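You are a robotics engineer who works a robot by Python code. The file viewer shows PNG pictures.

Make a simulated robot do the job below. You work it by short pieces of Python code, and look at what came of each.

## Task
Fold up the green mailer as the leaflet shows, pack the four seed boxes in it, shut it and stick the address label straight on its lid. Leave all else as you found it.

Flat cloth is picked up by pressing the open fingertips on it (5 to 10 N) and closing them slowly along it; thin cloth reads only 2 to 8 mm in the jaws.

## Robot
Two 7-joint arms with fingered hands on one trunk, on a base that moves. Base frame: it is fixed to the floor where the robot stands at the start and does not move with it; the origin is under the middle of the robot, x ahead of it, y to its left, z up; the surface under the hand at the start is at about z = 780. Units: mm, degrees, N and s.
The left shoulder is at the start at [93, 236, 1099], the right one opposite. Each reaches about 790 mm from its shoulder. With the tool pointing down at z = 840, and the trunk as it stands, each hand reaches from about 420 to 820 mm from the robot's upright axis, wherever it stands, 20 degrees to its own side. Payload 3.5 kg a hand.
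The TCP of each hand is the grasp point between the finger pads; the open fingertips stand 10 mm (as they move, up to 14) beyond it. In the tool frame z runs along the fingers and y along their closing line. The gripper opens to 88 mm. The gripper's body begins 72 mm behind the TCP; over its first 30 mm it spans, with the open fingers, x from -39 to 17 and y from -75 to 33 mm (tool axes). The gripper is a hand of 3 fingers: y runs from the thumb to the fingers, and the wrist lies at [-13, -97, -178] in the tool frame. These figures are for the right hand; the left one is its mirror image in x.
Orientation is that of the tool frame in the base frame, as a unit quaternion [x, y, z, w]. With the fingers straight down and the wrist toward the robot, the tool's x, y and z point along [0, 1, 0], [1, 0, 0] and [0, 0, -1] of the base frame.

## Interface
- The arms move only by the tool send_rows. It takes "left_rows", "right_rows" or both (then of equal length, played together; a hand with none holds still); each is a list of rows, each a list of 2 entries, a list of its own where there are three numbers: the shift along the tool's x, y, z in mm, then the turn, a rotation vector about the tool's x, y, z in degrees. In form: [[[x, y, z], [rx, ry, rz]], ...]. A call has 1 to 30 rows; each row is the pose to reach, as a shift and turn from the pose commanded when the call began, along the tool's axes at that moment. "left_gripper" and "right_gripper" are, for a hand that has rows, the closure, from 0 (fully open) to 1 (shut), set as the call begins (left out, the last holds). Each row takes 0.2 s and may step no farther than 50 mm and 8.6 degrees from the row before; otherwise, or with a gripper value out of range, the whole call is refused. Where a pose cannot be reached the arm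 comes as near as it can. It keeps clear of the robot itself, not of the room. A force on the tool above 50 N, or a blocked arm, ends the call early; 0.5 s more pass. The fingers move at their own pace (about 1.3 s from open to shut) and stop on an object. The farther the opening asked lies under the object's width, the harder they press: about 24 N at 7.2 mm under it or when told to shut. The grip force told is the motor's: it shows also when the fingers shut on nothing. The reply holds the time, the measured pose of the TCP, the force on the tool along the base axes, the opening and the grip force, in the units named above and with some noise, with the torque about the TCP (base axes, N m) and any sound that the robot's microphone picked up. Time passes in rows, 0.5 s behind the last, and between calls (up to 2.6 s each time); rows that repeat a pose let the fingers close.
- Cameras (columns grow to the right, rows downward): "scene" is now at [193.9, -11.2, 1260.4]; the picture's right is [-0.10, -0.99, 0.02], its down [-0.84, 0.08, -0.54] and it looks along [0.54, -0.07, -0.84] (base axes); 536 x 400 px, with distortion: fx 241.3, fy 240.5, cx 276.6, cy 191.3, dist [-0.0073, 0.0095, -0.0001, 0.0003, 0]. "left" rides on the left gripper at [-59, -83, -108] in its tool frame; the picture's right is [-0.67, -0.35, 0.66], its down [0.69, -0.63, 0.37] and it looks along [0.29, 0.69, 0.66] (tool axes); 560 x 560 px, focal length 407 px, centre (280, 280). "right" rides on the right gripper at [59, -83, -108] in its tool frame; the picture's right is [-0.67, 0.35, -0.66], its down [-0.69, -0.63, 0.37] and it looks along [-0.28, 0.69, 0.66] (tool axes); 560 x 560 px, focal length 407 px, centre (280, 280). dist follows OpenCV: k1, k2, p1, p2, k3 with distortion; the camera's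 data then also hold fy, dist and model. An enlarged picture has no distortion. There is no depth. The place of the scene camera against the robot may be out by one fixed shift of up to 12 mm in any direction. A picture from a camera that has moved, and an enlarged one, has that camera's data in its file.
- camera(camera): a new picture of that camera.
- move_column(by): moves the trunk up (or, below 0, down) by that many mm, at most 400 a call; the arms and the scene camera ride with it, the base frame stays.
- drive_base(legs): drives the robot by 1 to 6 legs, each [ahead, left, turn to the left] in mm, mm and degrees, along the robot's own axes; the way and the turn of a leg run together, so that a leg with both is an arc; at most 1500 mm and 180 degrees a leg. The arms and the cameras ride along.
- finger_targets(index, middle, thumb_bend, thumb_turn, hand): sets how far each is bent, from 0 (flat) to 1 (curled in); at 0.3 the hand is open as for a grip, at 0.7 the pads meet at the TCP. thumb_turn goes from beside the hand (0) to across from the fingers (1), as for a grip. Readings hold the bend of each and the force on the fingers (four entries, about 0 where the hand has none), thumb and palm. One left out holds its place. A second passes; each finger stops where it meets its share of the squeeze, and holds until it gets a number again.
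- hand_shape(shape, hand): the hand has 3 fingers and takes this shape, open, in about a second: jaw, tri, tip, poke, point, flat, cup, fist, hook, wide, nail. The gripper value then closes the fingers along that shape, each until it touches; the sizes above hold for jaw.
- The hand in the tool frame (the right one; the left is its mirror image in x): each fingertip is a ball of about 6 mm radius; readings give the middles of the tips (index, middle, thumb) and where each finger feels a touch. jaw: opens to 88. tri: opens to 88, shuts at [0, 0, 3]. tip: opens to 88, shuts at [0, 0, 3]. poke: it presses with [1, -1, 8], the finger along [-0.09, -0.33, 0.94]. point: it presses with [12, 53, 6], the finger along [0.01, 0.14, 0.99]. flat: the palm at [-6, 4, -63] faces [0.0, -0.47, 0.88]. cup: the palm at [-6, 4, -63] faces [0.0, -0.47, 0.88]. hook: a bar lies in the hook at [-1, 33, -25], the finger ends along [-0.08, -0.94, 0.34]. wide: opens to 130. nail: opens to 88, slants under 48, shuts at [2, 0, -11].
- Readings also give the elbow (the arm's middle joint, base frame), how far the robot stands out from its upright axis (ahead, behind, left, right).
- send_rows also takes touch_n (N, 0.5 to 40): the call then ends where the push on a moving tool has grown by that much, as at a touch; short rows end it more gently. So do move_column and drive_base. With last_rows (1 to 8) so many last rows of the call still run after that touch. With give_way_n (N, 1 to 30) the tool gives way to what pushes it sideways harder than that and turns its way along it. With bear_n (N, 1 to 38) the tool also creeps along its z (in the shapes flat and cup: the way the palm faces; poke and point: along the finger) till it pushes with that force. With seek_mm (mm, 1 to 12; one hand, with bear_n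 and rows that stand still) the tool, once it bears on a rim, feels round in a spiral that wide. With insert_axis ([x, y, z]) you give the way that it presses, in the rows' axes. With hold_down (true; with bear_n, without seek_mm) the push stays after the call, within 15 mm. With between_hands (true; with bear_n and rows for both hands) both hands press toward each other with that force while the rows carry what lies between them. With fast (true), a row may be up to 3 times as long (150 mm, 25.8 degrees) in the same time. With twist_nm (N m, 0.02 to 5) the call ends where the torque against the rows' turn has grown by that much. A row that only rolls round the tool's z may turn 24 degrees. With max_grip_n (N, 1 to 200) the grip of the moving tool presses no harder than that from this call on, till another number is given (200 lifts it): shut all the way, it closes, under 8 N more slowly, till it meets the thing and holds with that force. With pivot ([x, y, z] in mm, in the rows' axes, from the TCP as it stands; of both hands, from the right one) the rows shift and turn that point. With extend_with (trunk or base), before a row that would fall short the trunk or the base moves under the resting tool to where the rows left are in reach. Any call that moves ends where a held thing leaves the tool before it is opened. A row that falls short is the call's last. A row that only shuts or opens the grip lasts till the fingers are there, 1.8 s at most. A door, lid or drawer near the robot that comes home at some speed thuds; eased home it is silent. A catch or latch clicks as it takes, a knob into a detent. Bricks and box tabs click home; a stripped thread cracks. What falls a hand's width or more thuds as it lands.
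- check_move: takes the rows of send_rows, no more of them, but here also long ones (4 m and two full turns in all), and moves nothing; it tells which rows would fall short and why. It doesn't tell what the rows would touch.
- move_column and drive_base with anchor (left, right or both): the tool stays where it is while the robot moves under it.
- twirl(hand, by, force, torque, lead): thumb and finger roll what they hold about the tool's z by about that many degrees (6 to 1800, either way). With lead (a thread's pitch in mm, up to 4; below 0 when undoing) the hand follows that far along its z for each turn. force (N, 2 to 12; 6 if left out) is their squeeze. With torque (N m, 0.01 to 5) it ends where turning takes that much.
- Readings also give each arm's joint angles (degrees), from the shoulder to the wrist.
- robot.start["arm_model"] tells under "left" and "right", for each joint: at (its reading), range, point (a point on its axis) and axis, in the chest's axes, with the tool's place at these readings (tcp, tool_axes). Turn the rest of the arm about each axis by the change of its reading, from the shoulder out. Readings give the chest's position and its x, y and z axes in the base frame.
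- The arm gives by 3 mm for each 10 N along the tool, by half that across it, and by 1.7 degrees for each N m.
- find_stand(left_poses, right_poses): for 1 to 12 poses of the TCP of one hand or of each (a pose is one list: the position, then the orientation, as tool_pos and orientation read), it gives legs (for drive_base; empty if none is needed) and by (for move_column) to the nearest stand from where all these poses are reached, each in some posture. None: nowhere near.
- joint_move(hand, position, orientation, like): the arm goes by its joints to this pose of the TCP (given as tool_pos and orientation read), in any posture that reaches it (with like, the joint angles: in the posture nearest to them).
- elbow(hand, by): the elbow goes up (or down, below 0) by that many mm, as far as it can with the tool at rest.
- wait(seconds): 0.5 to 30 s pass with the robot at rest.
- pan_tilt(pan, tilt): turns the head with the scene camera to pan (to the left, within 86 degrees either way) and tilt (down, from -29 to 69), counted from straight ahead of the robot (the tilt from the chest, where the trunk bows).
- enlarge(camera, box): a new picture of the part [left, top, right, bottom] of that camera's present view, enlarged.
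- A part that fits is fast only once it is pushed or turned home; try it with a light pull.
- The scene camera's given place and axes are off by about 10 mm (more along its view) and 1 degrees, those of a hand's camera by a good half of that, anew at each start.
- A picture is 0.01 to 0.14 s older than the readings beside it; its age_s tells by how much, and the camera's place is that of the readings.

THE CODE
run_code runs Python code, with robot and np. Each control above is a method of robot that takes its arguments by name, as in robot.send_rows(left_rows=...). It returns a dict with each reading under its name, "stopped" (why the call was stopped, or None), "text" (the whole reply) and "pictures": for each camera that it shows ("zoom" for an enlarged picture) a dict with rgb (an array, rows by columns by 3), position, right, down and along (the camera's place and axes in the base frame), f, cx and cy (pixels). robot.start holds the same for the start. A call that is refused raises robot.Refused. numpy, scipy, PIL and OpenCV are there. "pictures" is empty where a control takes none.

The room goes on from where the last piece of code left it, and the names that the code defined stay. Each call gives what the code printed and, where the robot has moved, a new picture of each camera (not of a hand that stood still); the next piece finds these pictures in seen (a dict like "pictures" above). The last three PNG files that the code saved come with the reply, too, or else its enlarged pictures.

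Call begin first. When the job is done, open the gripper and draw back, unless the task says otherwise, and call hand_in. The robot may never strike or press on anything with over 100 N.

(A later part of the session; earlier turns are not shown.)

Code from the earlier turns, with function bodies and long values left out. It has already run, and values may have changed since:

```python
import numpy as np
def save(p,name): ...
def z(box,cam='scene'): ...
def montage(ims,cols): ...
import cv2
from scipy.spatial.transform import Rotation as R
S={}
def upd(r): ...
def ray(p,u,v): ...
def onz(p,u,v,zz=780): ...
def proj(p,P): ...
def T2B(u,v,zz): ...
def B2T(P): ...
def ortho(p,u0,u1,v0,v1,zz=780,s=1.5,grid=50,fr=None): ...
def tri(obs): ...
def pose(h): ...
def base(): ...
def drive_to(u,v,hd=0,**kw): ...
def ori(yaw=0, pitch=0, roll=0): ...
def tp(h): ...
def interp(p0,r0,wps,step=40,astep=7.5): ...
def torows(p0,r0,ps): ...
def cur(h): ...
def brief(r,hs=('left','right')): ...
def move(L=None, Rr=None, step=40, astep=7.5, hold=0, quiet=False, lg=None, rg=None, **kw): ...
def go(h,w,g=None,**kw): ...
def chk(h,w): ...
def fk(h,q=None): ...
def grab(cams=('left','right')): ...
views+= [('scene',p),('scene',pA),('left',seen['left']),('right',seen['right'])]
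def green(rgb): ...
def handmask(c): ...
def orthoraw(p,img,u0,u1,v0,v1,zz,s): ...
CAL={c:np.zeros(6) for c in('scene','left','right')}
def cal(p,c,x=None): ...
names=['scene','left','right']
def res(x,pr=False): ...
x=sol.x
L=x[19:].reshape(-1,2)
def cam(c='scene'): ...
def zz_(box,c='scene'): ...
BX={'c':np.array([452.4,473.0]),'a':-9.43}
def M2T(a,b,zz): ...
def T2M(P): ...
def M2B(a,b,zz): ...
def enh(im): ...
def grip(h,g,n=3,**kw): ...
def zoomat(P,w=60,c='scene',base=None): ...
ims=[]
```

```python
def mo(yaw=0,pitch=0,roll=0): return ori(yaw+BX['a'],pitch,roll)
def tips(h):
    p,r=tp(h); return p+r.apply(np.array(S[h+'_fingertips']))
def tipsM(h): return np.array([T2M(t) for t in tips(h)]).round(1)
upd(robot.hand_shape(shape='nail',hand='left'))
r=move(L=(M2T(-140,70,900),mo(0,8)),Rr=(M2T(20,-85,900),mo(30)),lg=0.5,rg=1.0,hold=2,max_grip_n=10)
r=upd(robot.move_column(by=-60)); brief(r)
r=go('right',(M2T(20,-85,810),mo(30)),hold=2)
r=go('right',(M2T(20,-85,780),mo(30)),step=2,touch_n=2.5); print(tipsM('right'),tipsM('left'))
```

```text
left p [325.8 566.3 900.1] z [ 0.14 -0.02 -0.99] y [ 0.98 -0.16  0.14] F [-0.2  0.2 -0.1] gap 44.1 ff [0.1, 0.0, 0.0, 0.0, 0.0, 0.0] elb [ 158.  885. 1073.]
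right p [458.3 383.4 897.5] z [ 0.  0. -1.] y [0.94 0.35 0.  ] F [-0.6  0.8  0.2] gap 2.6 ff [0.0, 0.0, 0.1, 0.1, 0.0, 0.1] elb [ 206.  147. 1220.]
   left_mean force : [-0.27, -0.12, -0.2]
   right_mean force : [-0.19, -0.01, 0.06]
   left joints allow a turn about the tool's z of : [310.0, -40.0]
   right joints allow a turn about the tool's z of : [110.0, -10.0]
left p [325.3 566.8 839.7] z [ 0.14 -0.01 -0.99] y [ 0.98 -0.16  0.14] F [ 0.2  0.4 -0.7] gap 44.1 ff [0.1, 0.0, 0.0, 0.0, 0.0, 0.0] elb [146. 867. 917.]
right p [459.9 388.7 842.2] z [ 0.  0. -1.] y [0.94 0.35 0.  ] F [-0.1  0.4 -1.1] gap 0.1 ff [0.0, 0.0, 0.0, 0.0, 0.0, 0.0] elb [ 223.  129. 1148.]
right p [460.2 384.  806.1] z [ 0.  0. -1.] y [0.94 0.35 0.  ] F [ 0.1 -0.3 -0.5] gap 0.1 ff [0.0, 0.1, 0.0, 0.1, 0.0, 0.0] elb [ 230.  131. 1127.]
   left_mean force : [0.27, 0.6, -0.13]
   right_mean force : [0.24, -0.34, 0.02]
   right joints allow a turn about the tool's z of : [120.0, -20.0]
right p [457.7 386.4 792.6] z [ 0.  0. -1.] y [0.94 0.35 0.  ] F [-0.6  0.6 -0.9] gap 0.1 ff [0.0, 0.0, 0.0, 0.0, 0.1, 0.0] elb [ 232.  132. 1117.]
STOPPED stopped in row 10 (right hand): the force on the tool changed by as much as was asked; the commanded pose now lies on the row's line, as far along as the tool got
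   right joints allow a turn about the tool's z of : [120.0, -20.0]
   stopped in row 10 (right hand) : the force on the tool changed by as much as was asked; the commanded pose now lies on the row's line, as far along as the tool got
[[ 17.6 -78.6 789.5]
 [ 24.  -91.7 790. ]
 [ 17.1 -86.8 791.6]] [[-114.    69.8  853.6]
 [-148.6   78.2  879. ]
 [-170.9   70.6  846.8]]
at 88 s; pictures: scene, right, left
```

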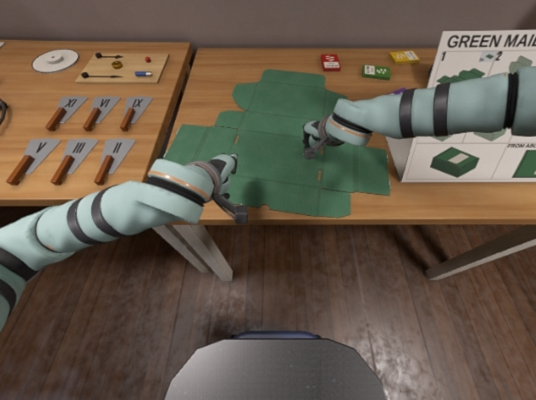

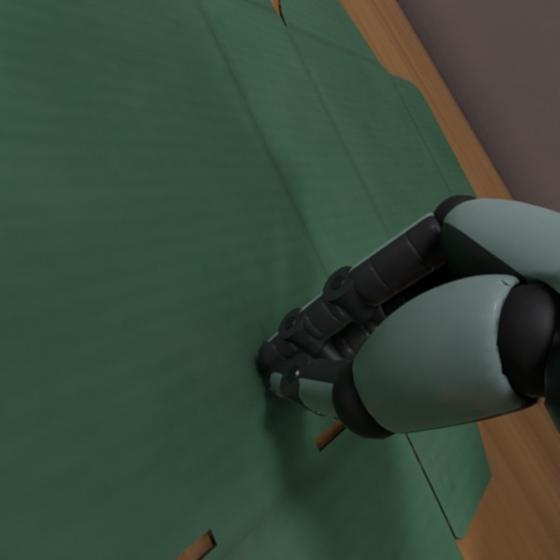

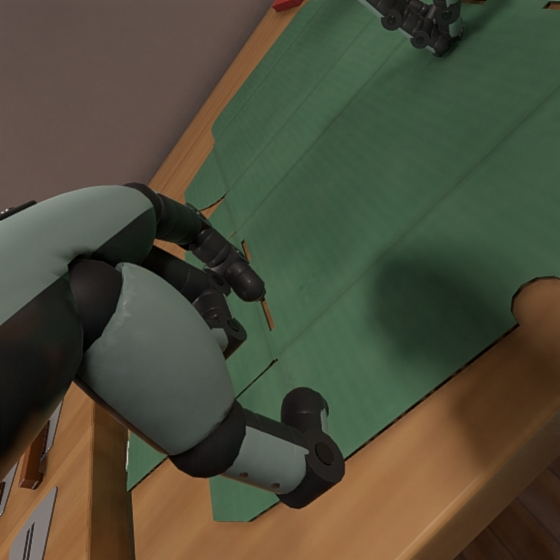

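```python
def still(h,n=3,**kw):
    r=upd(robot.send_rows(**{h+'_rows':[[[0,0,0],[0,0,0]]]*n},**kw)); brief(r,(h,)); return r
r=still('right',6,bear_n=5,hold_down=True); print(tipsM('right'))
r=go('left',(M2T(-138,70,800),mo(0,8)),hold=2); print(tipsM('left'))
save(z([200,200,400,560],'left'),'a.png')
```

```text
right p [457.8 386.2 792.2] z [ 0.  0. -1.] y [0.94 0.35 0.  ] F [ 0.1 -1.7  3.5] gap 0.1 ff [0.0, 0.1, 0.1, 0.1, 0.0, 0.1] elb [ 232.  132. 1117.]
   left_mean force : [0.08, 0.11, 0.21]
   right_mean force : [0.88, -0.68, 4.74]
   right_still pressing with : 5
   right joints allow a turn about the tool's z of : [120.0, -20.0]
[[ 17.7 -78.8 789.1]
 [ 24.1 -91.9 789.6]
 [ 17.2 -87.  791.2]]
left p [328.5 561.9 800.5] z [ 0.14 -0.02 -0.99] y [ 0.98 -0.16  0.14] F [-1.1  0.2 -0.3] gap 44.1 ff [0.0, 0.1, 0.1, 0.0, 0.0, 0.0] elb [133. 862. 901.]
   left_mean force : [0.5, -0.02, -0.03]
   right_mean force : [0.54, -0.94, 5.18]
   right_still pressing with : 5
   left joints allow a turn about the tool's z of : [310.0, -70.0]
[[-110.6   66.7  815.1]
 [-145.1   75.4  840.4]
 [-167.4   67.5  808.4]]
at 91 s; pictures: scene, left, a.png
```

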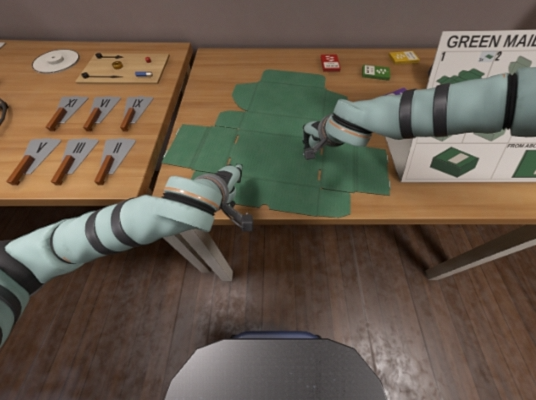

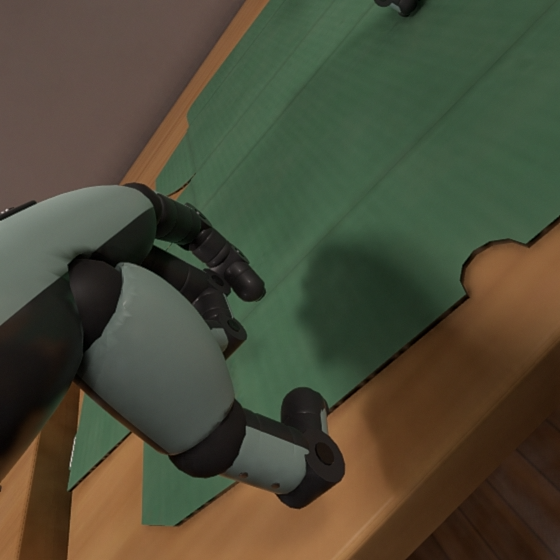

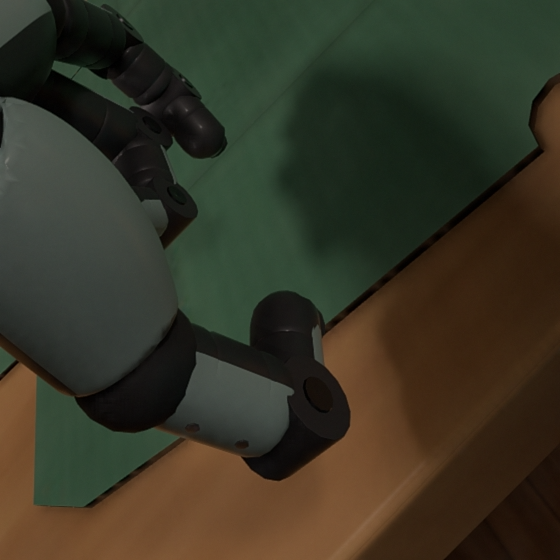

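```python
r=go('left',(M2T(-138,70,770),mo(0,8)),step=2,touch_n=2.5); print(tipsM('left'))
p,rr=tp('left')
r=go('left',(p+M2T(24,0,0)-M2T(0,0,0),rr),step=2,bear_n=2,hold=2); print(tipsM('left'))
save(z([220,340,400,520],'left'),'a.png')
```

```text
left p [327.4 565.4 779.3] z [ 0.14 -0.02 -0.99] y [ 0.98 -0.16  0.14] F [ 0.2 -1.2  1.3] gap 44.1 ff [0.0, 0.1, 0.1, 0.1, 1.5, 0.0] elb [124. 870. 894.]
STOPPED stopped in row 13 (left hand): the force on the tool changed by as much as was asked; the commanded pose now lies on the row's line, as far along as the tool got
   left_touch : [None, None, [2.5, -25.4, -4.2]]
   right_still pressing with : 5
   left joints allow a turn about the tool's z of : [310.0, -70.0]
   stopped in row 13 (left hand) : the force on the tool changed by as much as was asked; the commanded pose now lies on the row's line, as far along as the tool got
[[-112.3   69.9  793.9]
 [-146.8   78.6  819.2]
 [-168.2   71.1  787.6]]
left p [352.4 562.9 780.1] z [ 0.14 -0.02 -0.99] y [ 0.98 -0.16  0.14] F [-3.8  1.4  1.5] gap 43.5 ff [0.0, 0.0, 0.0, 0.0, 3.8, 0.1] elb [137. 860. 897.]
   left_mean force : [-1.65, 2.78, 0.28]
   left_touch : [None, None, [3.0, -24.3, -4.7]]
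   right_mean force : [1.19, -1.65, 5.57]
   right_still pressing with : 5
   left joints allow a turn about the tool's z of : [300.0, -80.0]
[[ -87.3   71.6  794.7]
 [-121.8   80.2  820. ]
 [-142.6   70.7  787.5]]
at 97 s; pictures: scene, left, a.png
```

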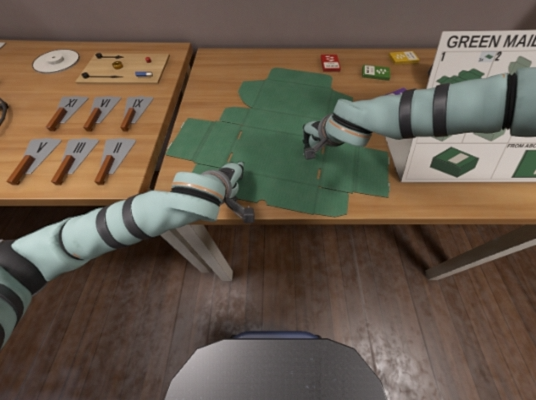

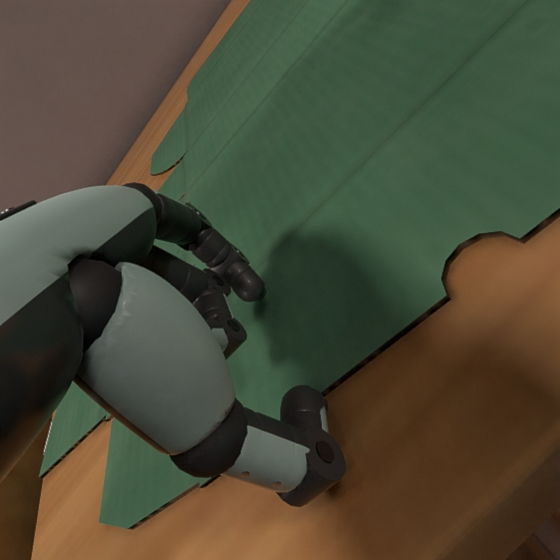

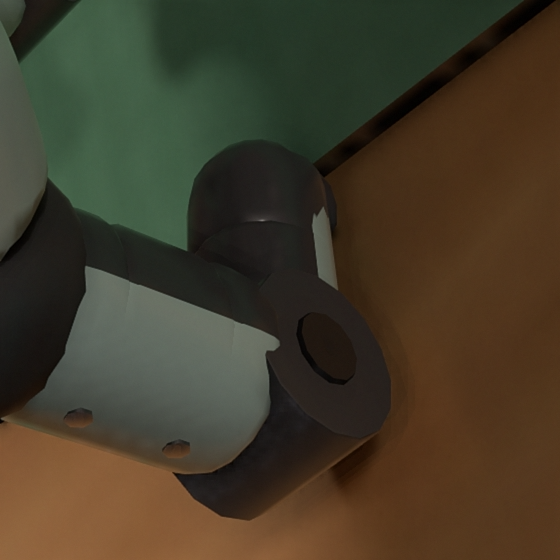

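```python
def rel(h,d,**kw):
    p,rr=tp(h); return go(h,(p+M2T(*d)-M2T(0,0,0),rr),**kw)
r=rel('left',(0,0,8),step=2,hold=2); print(tipsM('left'))
save(z([220,340,400,520],'left'),'a.png')
```

```text
left p [352.3 560.6 788. ] z [ 0.14 -0.02 -0.99] y [ 0.98 -0.16  0.14] F [ 0.2  0.2 -0.4] gap 43.9 ff [0.1, 0.0, 0.0, 0.0, 0.1, 0.0] elb [136. 860. 898.]
   left_mean force : [0.09, 0.02, 0.17]
   right_mean force : [1.26, -0.81, 5.38]
   right_still pressing with : 5
   left joints allow a turn about the tool's z of : [300.0, -70.0]
[[ -87.    69.3  802.6]
 [-121.5   78.   827.9]
 [-143.4   68.7  795.9]]
at 98 s; pictures: scene, left, a.png
```

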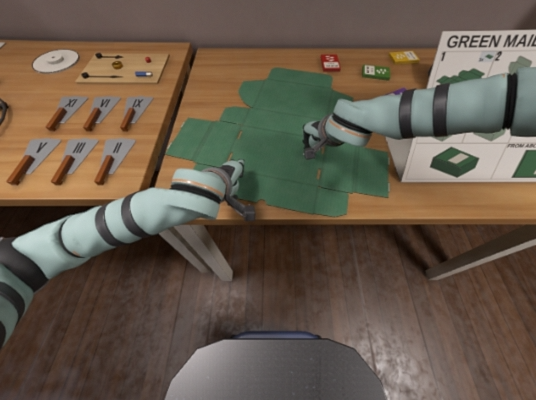

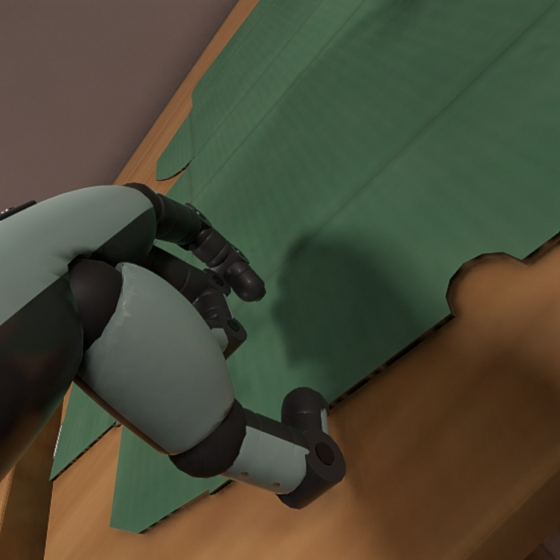

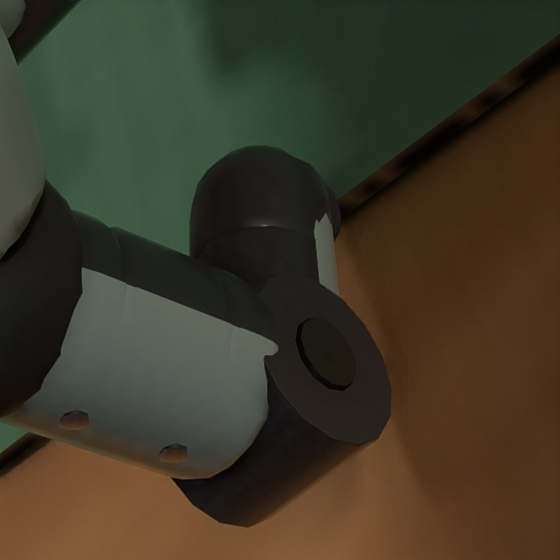

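```python
ZF=781.0
def panels(A=None):
    A=A or {}
    g=lambda k:np.radians(A.get(k,0))
    def rot(P,o,ax,ang): return np.array(o)+R.from_rotvec(np.array(ax,float)*ang).apply(P-np.array(o))
    def poly(l): return np.array([(a,b,0.) for a,b in l])
    out={}
    out['floor']=poly([(-77.5,-121.5),(77.5,-121.5),(77.5,121.5),(-77.5,121.5)])
    F=lambda P:rot(P,(-77.5,0,0),(0,1,0),g('F')); Bk=lambda P:rot(P,(77.5,0,0),(0,-1,0),g('B'))
    Ld=lambda P:Bk(rot(P,(153.5,0,0),(0,-1,0),g('L')))
    out['F']=F(poly([(-77.5,-118),(-153,-118),(-153,118),(-77.5,118)]))
    out['B']=Bk(poly([(77.5,-118),(153.5,-118),(153.5,118),(77.5,118)]))
    out['L']=Ld(poly([(153.5,-110),(303,-110),(303,110),(153.5,110)]))
    out['T']=Ld(rot(poly([(303,-105),(355,-105),(368,-99),(374,-86),(374,86),(368,99),(355,105),(303,105)]),(303,0,0),(0,-1,0),g('T')))
    for s,n in((1,'l'),(-1,'r')):
        out['FE'+n]=F(rot(poly([(-80.5,118*s),(-80.5,186*s),(-85,190*s),(-137,190*s),(-149,166*s),(-152,118*s)]),(0,118*s,0),(s,0,0),g('FE'+n)))
        out['BE'+n]=Bk(rot(poly([(80.5,118*s),(80.5,186*s),(85,190*s),(135,190*s),(148,166*s),(152,118*s)]),(0,118*s,0),(s,0,0),g('BE'+n)))
        out['W'+n]=Ld(rot(poly([(156,110*s),(160,127*s),(172,144*s),(195,162*s),(220,177.5*s),(273,177.5*s),(297,110*s)]),(0,110*s,0),(s,0,0),g('W'+n)))
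        S1=lambda P:rot(P,(0,121.5*s,0),(s,0,0),g('S'+n)); S2=lambda P:S1(rot(P,(0,199.5*s,0),(s,0,0),g('I'+n)/2)); S3=lambda P:S2(rot(P,(0,206.5*s,0),(s,0,0),g('I'+n)/2))
        out['S'+n]=S1(poly([(-78.5,121.5*s),(-78.5,199.5*s),(78.5,199.5*s),(78.5,121.5*s)]))
        out['I'+n]=S3(poly([(-74,206.5*s),(-71.5,281.5*s),(71.5,281.5*s),(74,206.5*s)]))
        for k,a in enumerate((-41,41)): out['slot%s%d'%(n,k)]=poly([(a-16,112.2*s),(a+16,112.2*s),(a+16,117.2*s),(a-16,117.2*s)])
    return out
ANG={}
def Mpts(P): return np.array([M2B(a,b,ZF+c) for a,b,c in P])
def overlay(p,A=None,only=None,sc=2):
    im=cv2.resize(np.clip((p['rgb']/255.)**0.7*255,0,255).astype(np.uint8),None,fx=sc,fy=sc,interpolation=cv2.INTER_CUBIC)
    for k,P in panels(ANG if A is None else A).items():
        if only and k not in only: continue
        W=Mpts(P)
        if (((W-p['position'])@p['along'])<10).any(): continue
        q=(proj(p,W)+0.5)*sc-0.5
        cv2.polylines(im,[np.round(q*16).astype(np.int32)],True,(255,255,0),1,cv2.LINE_AA,4)
    return im
def bright(p,sc=1):
    im=np.clip((p['rgb']/255.)**0.7*255,0,255).astype(np.uint8)
    return cv2.resize(im,None,fx=sc,fy=sc,interpolation=cv2.INTER_CUBIC) if sc!=1 else im
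def fitpose(pairs):
    # pairs: ((a,b) model, (u,v) T)
    Am=np.array([x[0] for x in pairs],float); Bm=np.array([x[1] for x in pairs],float)
    a=Am-Am.mean(0); b=Bm-Bm.mean(0); t=np.arctan2((a[:,0]*b[:,1]-a[:,1]*b[:,0]).sum(),(a*b).sum())
    Q=np.array([[np.cos(t),-np.sin(t)],[np.sin(t),np.cos(t)]]); BX['a']=float(np.degrees(t)); BX['c']=Bm.mean(0)-Q@Am.mean(0)
    print('box',BX,'res',np.abs(Am@Q.T+BX['c']-Bm).max().round(1))
r=rel('left',(0,0,80)); upd(robot.hand_shape(shape='jaw',hand='left'))
p=zz_([150,55,420,235]); save(ortho(p,250,900,130,800,zz=781,s=1.5),'a.png')
```

```text
left p [352.8 559.8 865.7] z [ 0.13 -0.02 -0.99] y [ 0.98 -0.16  0.14] F [-0.1  0.6  0.5] gap 43.9 ff [0.0, 0.1, 0.1, 0.0, 0.0, 0.1] elb [165. 852. 931.]
   right_still pressing with : 5
   left joints allow a turn about the tool's z of : [310.0, -30.0]
at 100 s; pictures: scene, left, a.png
```

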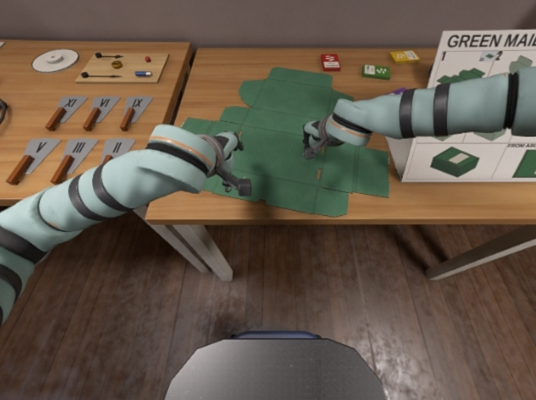

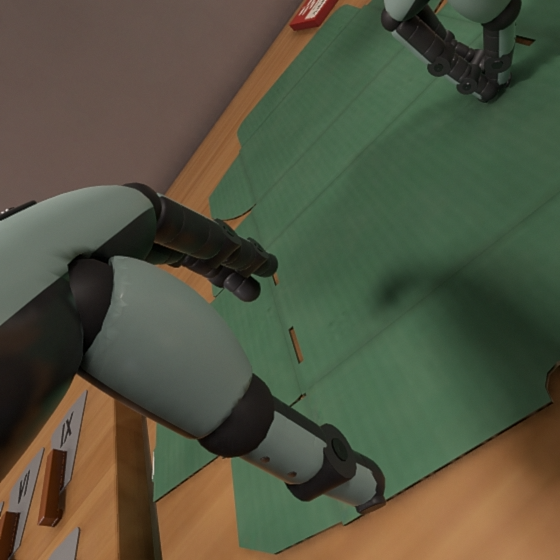

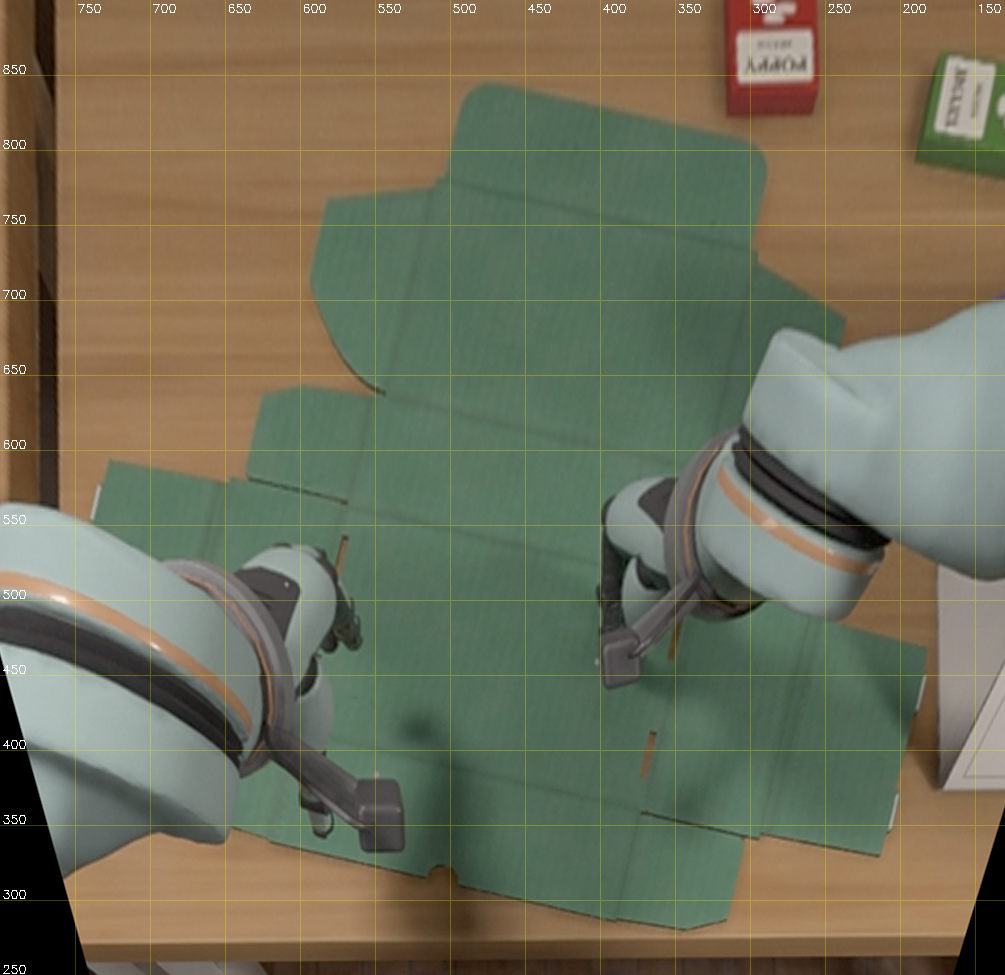

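```python
fitpose([((71.5,281.5),(593.3,728)),((-71.5,-281.5),(329.3,214)),((71.5,-281.5),(468.7,182.7))])
r=go('left',(M2T(25,100,815),ori(-30)),g=1.0,hold=4,max_grip_n=10)
r=go('left',(M2T(25,100,780),ori(-30)),step=2,touch_n=3); print(tipsM('left'))
def dragboth(c1,a1,n=20,bear=6):
    ML=T2M(tp('left')[0]); MR=T2M(tp('right')[0]); rl=tp('left')[1]; rr=tp('right')[1]
    c0=BX['c'].copy(); a0=BX['a']; Lw=[];Rw=[]
    for i in range(1,n+1):
        BX['c']=c0+(np.array(c1)-c0)*i/n; BX['a']=a0+(a1-a0)*i/n
        Q=R.from_euler('z',BX['a']-a0,degrees=True)
        Lw.append((M2T(*ML),Q*rl)); Rw.append((M2T(*MR),Q*rr))
    return move(L=Lw,Rr=Rw,bear_n=bear)
r=dragboth((385,475),0)
```

```text
box {'c': array([461.4765794 , 471.68573099]), 'a': -12.89610393530932} res 2.1
left p [507.7 565.7 816.4] z [ 0.01 -0.   -1.  ] y [ 0.87 -0.5   0.01] F [-0.3  0.7  0.4] gap 26.5 ff [0.0, 0.0, 0.0, 0.1, 0.0, 0.0] elb [206. 806. 960.]
   left_mean force : [0.46, -0.05, -0.14]
   right_mean force : [0.5, 0.23, 4.59]
   right_still pressing with : 5
   left joints allow a turn about the tool's z of : [60.0, -110.0]
left p [506.1 563.7 792.2] z [ 0.01 -0.   -1.  ] y [ 0.87 -0.5   0.01] F [-0.6  0.3  1.9] gap 0.0 ff [0.1, 0.1, 0.1, 0.0, 0.0, 0.0] elb [202. 802. 949.]
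STOPPED stopped in row 15 (left hand): the force on the tool changed by as much as was asked; the commanded pose now lies on the row's line, as far along as the tool got
   right_still pressing with : 5
   left joints allow a turn about the tool's z of : [60.0, -100.0]
   stopped in row 15 (left hand) : the force on the tool changed by as much as was asked; the commanded pose now lies on the row's line, as far along as the tool got
[[ 22.1  94.8 790.4]
 [ 25.6 109.1 788.7]
 [ 19.2 102.  790. ]]
left p [408.8 575.3 792.2] z [ 0.01  0.01 -1.  ] y [ 0.96 -0.29  0.  ] F [1.6 0.3 6.5] gap 0.0 ff [0.0, 0.0, 0.0, 0.0, 0.1, 0.0] elb [160. 851. 921.]
right p [399.6 391.6 793.4] z [ 0. -0. -1.] y [ 0.84  0.55 -0.  ] F [ 2.2 -0.7  5. ] gap 0.1 ff [0.1, 0.0, 0.0, 0.1, 0.0, 0.1] elb [ 221.  108. 1129.]
   left joints allow a turn about the tool's z of : [280.0, -70.0]
   right joints allow a turn about the tool's z of : [350.0, -10.0]
at 111 s; pictures: scene, right, left
```

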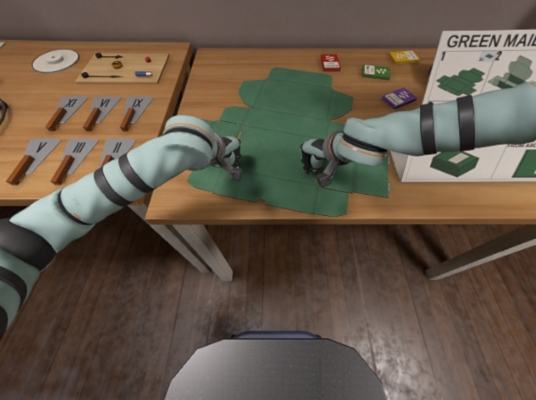

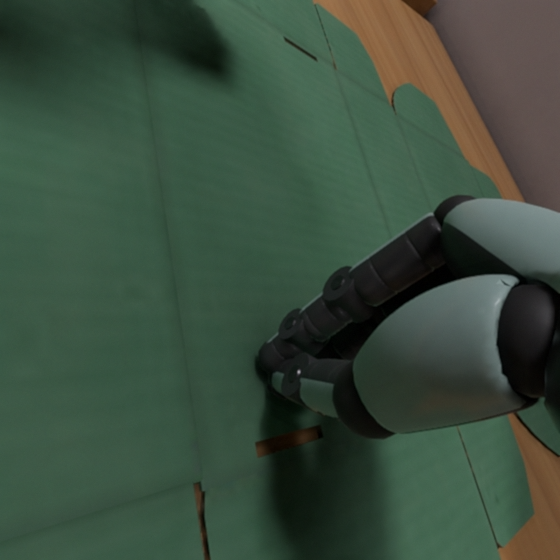

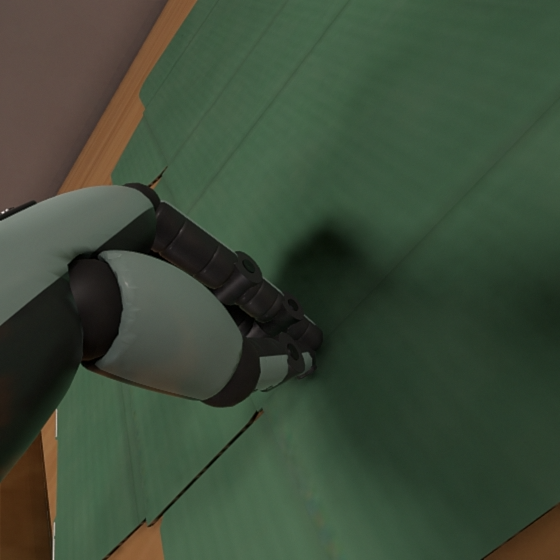

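```python
fitpose([((71.5,281.5),(593.3,728)),((-71.5,-281.5),(329.3,214)),((71.5,-281.5),(468.7,182.7))])
pl,rl=tp('left'); pr,rr=tp('right')
r=move(L=(pl+[0,0,45],rl),Rr=(pr+[0,0,45],rr),quiet=True)
upd(robot.hand_shape(shape='point',hand='left')); upd(robot.hand_shape(shape='point',hand='right')); upd(robot.wait(seconds=1))
print(S['left_fingertips'],S['right_fingertips'])
def at(h,P,rot,k=0,off=None):
    # pose that puts fingertip k (or tool point off) at P
    o=np.array(S[h+'_fingertips'][k] if off is None else off,float)
    return (np.array(P,float)-rot.apply(o),rot)
r=move(L=at('left',M2T(65,105,805),ori(-25,3)),Rr=at('right',M2T(65,-100,805),ori(15,3)),hold=2)
r=go('left',at('left',M2T(65,105,778),ori(-25,3)),step=2,touch_n=3); print(tipsM('left'))
r=go('right',at('right',M2T(65,-100,778),ori(15,3)),step=2,touch_n=3); print(tipsM('right'))
```

```text
box {'c': array([461.4765794 , 471.68573099]), 'a': -12.89610393530932} res 2.1
[[-11.3, 53.0, -0.6], [8.3, -5.9, -48.4], [-15.4, 26.2, -23.0]] [[11.1, 48.7, 1.3], [-7.9, -6.2, -48.6], [15.2, 25.7, -22.4]]
left p [503.2 591.8 801.2] z [ 0.04 -0.03 -1.  ] y [ 0.91 -0.42  0.05] F [ 0.4  0.4 -0.3] gap 80.6 ff [0.0, 0.0, 0.0, 0.0, 0.0, 0.0] elb [185. 829. 941.]
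right p [458.3 337.1 805.6] z [ 0.05  0.02 -1.  ] y [0.96 0.26 0.06] F [-1.   0.4  0.5] gap 0.1 ff [0.0, 0.0, 0.0, 0.0, 0.1, 0.0] elb [ 209.   94. 1123.]
   left_mean force : [0.37, -0.24, -0.01]
   right_mean force : [-0.14, -0.57, 0.26]
   left joints allow a turn about the tool's z of : [70.0, -120.0]
   right joints allow a turn about the tool's z of : [140.0, -20.0]
left p [506.  592.  784.4] z [ 0.05 -0.03 -1.  ] y [ 0.91 -0.42  0.06] F [0.1 1.4 2.5] gap 0.2 ff [2.0, 0.0, 0.0, 0.1, 0.0, 0.1] elb [185. 826. 937.]
STOPPED stopped in row 12 (left hand): the force on the tool changed by as much as was asked; the commanded pose now lies on the row's line, as far along as the tool got
   left_touch : [[-11.8, 53.3, 4.1], None, None]
   left joints allow a turn about the tool's z of : [70.0, -110.0]
   stopped in row 12 (left hand) : the force on the tool changed by as much as was asked; the commanded pose now lies on the row's line, as far along as the tool got
[[ 65.7 104.5 787.4]
 [  9.9 137.6 832.3]
 [ 37.6 107.2 809. ]]
right p [458.8 336.2 785.2] z [ 0.05  0.02 -1.  ] y [0.96 0.26 0.06] F [-0.7 -0.6 -0.2] gap 80.6 ff [0.0, 0.0, 0.1, 0.1, 0.0, 0.1] elb [ 213.   92. 1105.]
STOPPED stopped in row 12 (right hand): the force on the tool changed by as much as was asked; the commanded pose now lies on the row's line, as far along as the tool got
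   left_touch : [[-11.4, 52.5, 5.3], None, None]
   right joints allow a turn about the tool's z of : [140.0, -20.0]
   stopped in row 12 (right hand) : the force on the tool changed by as much as was asked; the commanded pose now lies on the row's line, as far along as the tool got
[[  69.6  -98.1  789.2]
 [  23.5 -144.   833.3]
 [  42.1 -107.9  809.1]]
at 123 s; pictures: scene, right, left
```

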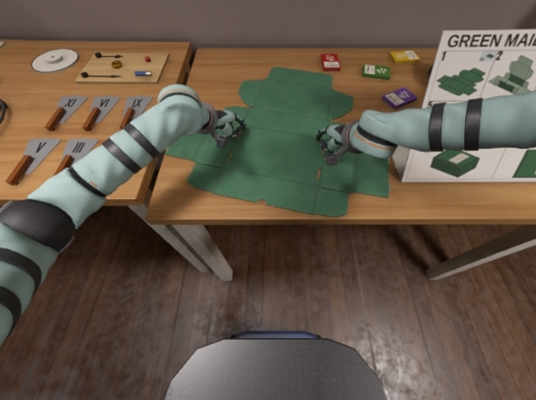

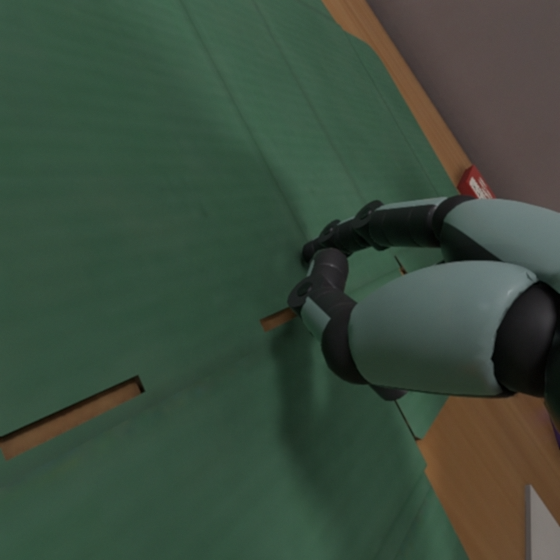

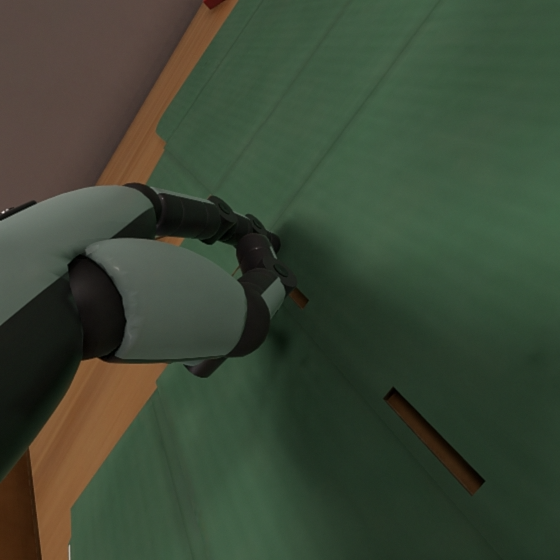

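```python
r=dragboth((425,474),-6.5,n=12,bear=4); print(tipsM('left'),tipsM('right'))
p=zz_([150,55,420,235]); save(overlay(p),'a.png')
```

```text
left p [457.1 596.9 782.3] z [ 0.07 -0.03 -1.  ] y [ 0.95 -0.32  0.07] F [ 2.9 -1.   7.3] gap 0.2 ff [6.6, 0.1, 0.0, 0.1, 0.1, 0.1] elb [157. 847. 918.]
right p [437.  339.4 782.9] z [ 0.07  0.02 -1.  ] y [0.93 0.36 0.07] F [ 1.7 -1.2  6. ] gap 0.0 ff [6.1, 0.0, 0.1, 0.0, 0.0, 0.1] elb [ 205.   84. 1109.]
   left_touch : [[-11.8, 53.8, 2.1], None, None]
   right_touch : [[13.0, 53.8, 3.7], None, None]
   left joints allow a turn about the tool's z of : [110.0, -120.0]
   right joints allow a turn about the tool's z of : [170.0, -20.0]
[[ 67.8 102.9 786.3]
 [ 10.5 136.2 830.1]
 [ 38.7 105.8 807.3]] [[  69.2  -97.7  786. ]
 [  22.4 -143.8  831. ]
 [  41.4 -107.7  807. ]]
at 126 s; pictures: scene, right, left, a.png
```

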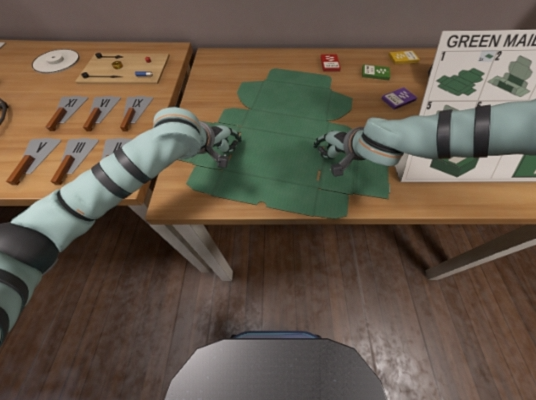

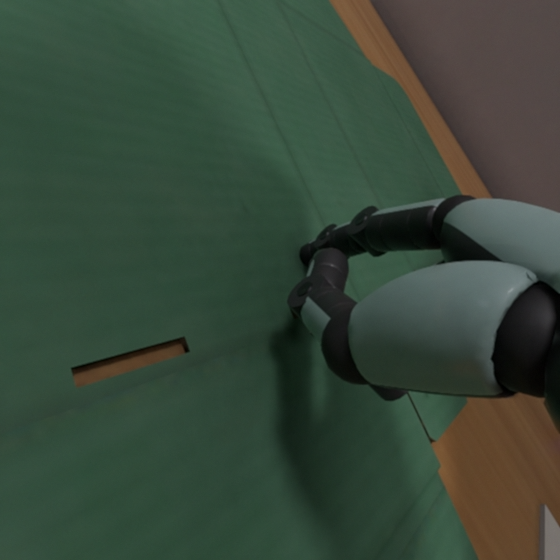

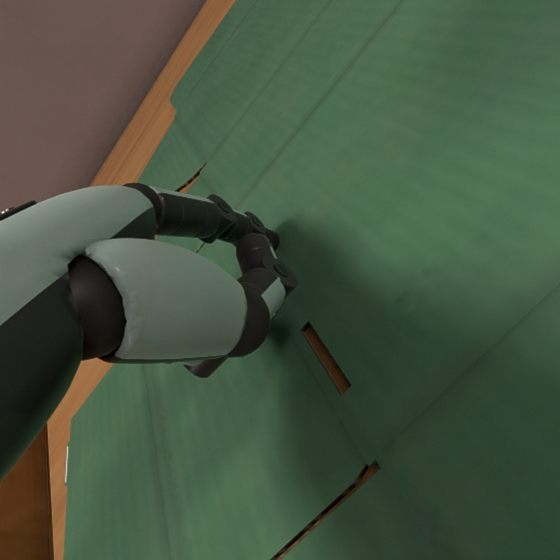

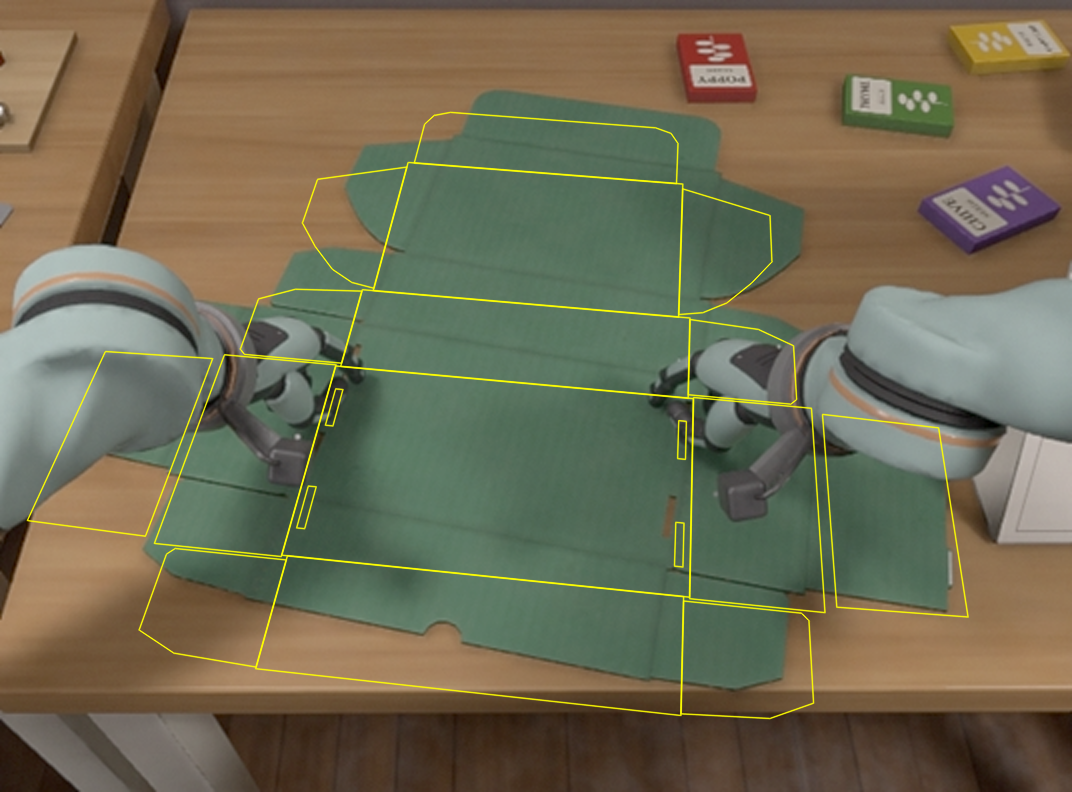

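```python
def px2T(p,x,y,zz=782,sc=2): return B2T(onz(p,(x+.5)/sc-.5,(y+.5)/sc-.5,zz))[:2]
fitpose([((-71.5,-281.5),px2T(p,947,610)),((273,177.5),px2T(p,362,146)),((273,-177.5),px2T(p,803,208))])
pl,rl=tp('left'); pr,rr=tp('right')
r=move(L=(pl+[0,0,30],rl),Rr=(pr+[0,0,30],rr),quiet=True)
r=move(L=at('left',M2T(90,203,805),ori(-15,0)),Rr=at('right',M2T(90,-202,805),ori(-5,0)),hold=2)
print(tipsM('left')[0],tipsM('right')[0],fk('right').round()[3:7].tolist())
save(overlay(cam('left'),sc=1),'a.png');save(overlay(cam('right'),sc=1),'b.png')
```

```text
box {'c': array([454.30213262, 472.3205064 ]), 'a': -12.287372062585044} res 1.4
left p [541.3 671.6 807.2] z [-0.01 -0.   -1.  ] y [ 0.97 -0.26 -0.  ] F [-0.3 -0.2 -0.3] gap 80.7 ff [0.0, 0.0, 0.0, 0.0, 0.0, 0.0] elb [195. 836. 958.]
right p [449.7 243.3 807. ] z [-0.  0. -1.] y [ 1.   -0.09 -0.01] F [-0.8 -0.3  0.3] gap 0.0 ff [0.0, 0.0, 0.0, 0.1, 0.0, 0.0] elb [ 182.   52. 1134.]
   left_mean force : [0.19, -0.35, 0.06]
   right_mean force : [-0.11, -0.11, 0.1]
   left joints allow a turn about the tool's z of : [50.0, -90.0]
   right joints allow a turn about the tool's z of : [140.0, -30.0]
[ 94.  199.9 806.4] [  95.3 -206.   806.6] [[183.0, 53.0, 1134.0], [253.0, 102.0, 1089.0], [348.0, 239.0, 990.0], [381.0, 236.0, 946.0]]
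at 128 s; pictures: scene, right, left, a.png, b.png
```

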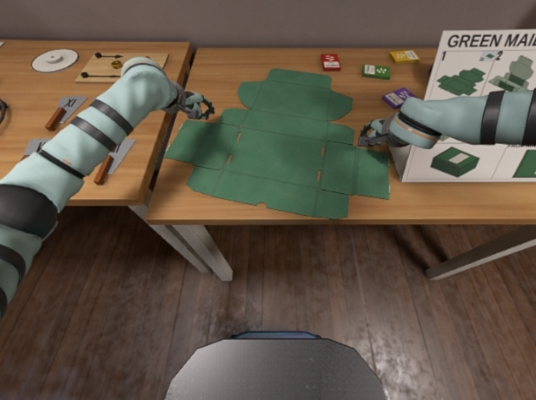

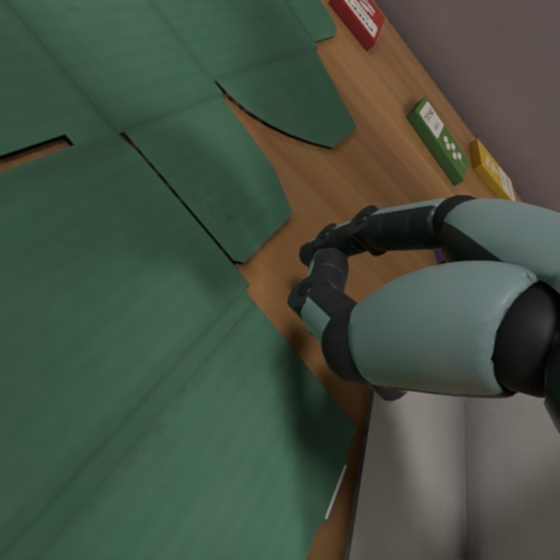

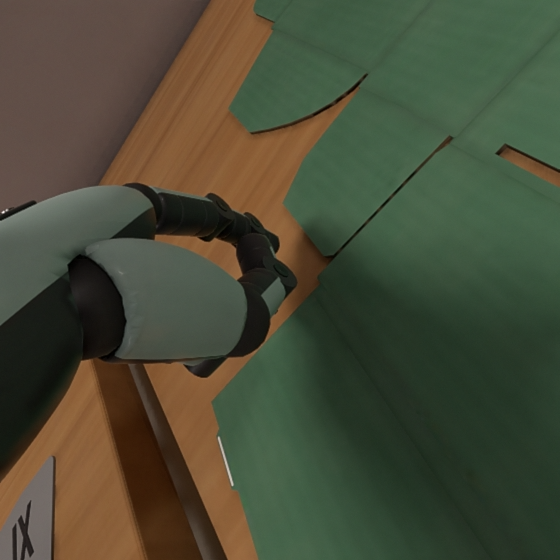

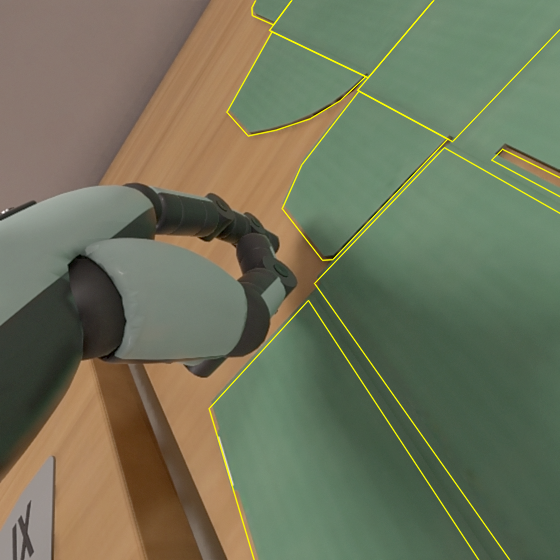

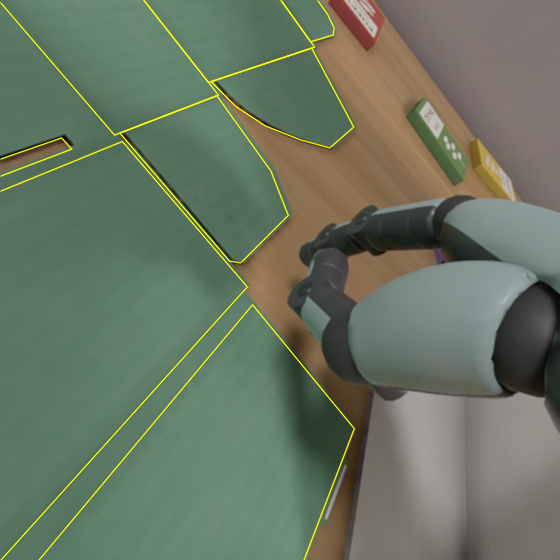

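```python
def settle(L=None,Rr=None,tol=1.0,n=2,**kw):
    r=None
    for i in range(n):
        a=L if L is not None and np.linalg.norm(tp('left')[0]-L[0])>tol else None
        b=Rr if Rr is not None and np.linalg.norm(tp('right')[0]-Rr[0])>tol else None
        if a is None and b is None: break
        r=move(L=a,Rr=b,quiet=True,hold=1,**kw)
    return r
Lp=at('left',M2T(88,198,792),ori(-15,0)); Rp=at('right',M2T(88,-198,792),ori(-5,0))
move(L=Lp,Rr=Rp,quiet=True,step=8); settle(Lp,Rp)
r=rel('left',(0,0,-12),step=1.5,touch_n=2,quiet=True); r=rel('right',(0,0,-12),step=1.5,touch_n=2,quiet=True)
print(tipsM('left')[0],tipsM('right')[0])
def dragtips(ml,mr,c1,a1,n=20,bear=2,pre=2):
    rl=tp('left')[1]; rr=tp('right')[1]; zl=tips('left')[0][2]; zr=tips('right')[0][2]
    c0=BX['c'].copy(); a0=BX['a']; Lw=[];Rw=[]
    for i in [0]*pre+list(range(1,n+1)):
        BX['c']=c0+(np.array(c1)-c0)*i/n; BX['a']=a0+(a1-a0)*i/n
        Lw.append(at('left',M2T(*ml,zl),rl)); Rw.append(at('right',M2T(*mr,zr),rr))
    return move(L=Lw,Rr=Rw,bear_n=bear)
r=dragtips((83,195.5),(83,-195),(385,475),0,n=24); print(tipsM('left')[0],tipsM('right')[0])
p=zz_([150,75,420,255]); save(overlay(p),'a.png')
```

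```text
left p [534.1 672.  784.2] z [ 0.  0. -1.] y [ 0.97 -0.26  0.  ] F [0.2 0.5 1.5] gap 0.1 ff [1.5, 0.1, 0.1, 0.0, 0.1, 0.0] elb [185. 835. 949.]
STOPPED stopped in row 6 (left hand): the force on the tool changed by as much as was asked; the commanded pose now lies on the row's line, as far along as the tool got
   left_touch : [[-11.2, 51.9, 5.4], None, None]
   left joints allow a turn about the tool's z of : [60.0, -90.0]
   stopped in row 6 (left hand) : the force on the tool changed by as much as was asked; the commanded pose now lies on the row's line, as far along as the tool got
right p [445.5 252.3 783.9] z [-0.  0. -1.] y [ 1.   -0.09 -0.  ] F [0.7 2.  1.8] gap 80.5 ff [1.1, 0.1, 0.0, 0.0, 0.0, 0.0] elb [ 193.   59. 1119.]
STOPPED stopped in row 7 (right hand): the force on the tool changed by as much as was asked; the commanded pose now lies on the row's line, as far along as the tool got
   left_touch : [[-11.0, 51.4, 4.6], None, None]
   right_touch : [[11.4, 52.9, 4.4], None, None]
   right joints allow a turn about the tool's z of : [140.0, -30.0]
   stopped in row 7 (right hand) : the force on the tool changed by as much as was asked; the commanded pose now lies on the row's line, as far along as the tool got
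[ 86.9 198.7 783.5] [  89.8 -199.2  783.6]
left p [422.5 693.9 783.2] z [ 0.01  0.01 -1.  ] y [ 0.97 -0.26  0.01] F [1.3 1.3 3.4] gap 80.7 ff [4.7, 0.1, 0.0, 0.0, 0.0, 0.0] elb [112. 919. 933.]
right p [413.6 275.  784.2] z [ 0.01  0.01 -1.  ] y [ 1.   -0.09  0.01] F [ 1.8 -1.9  2.6] gap 80.5 ff [4.9, 0.0, 0.1, 0.0, 0.0, 0.0] elb [ 191.   62. 1120.]
   left_touch : [[-13.5, 54.1, 2.3], None, None]
   right_touch : [[13.7, 52.8, 3.6], None, None]
   left joints allow a turn about the tool's z of : [270.0, -80.0]
   right joints allow a turn about the tool's z of : [330.0, -40.0]
[ 85.5 193.  783.7] [  82.8 -193.9  784.3]
at 140 s; pictures: scene, right, left, a.png
```

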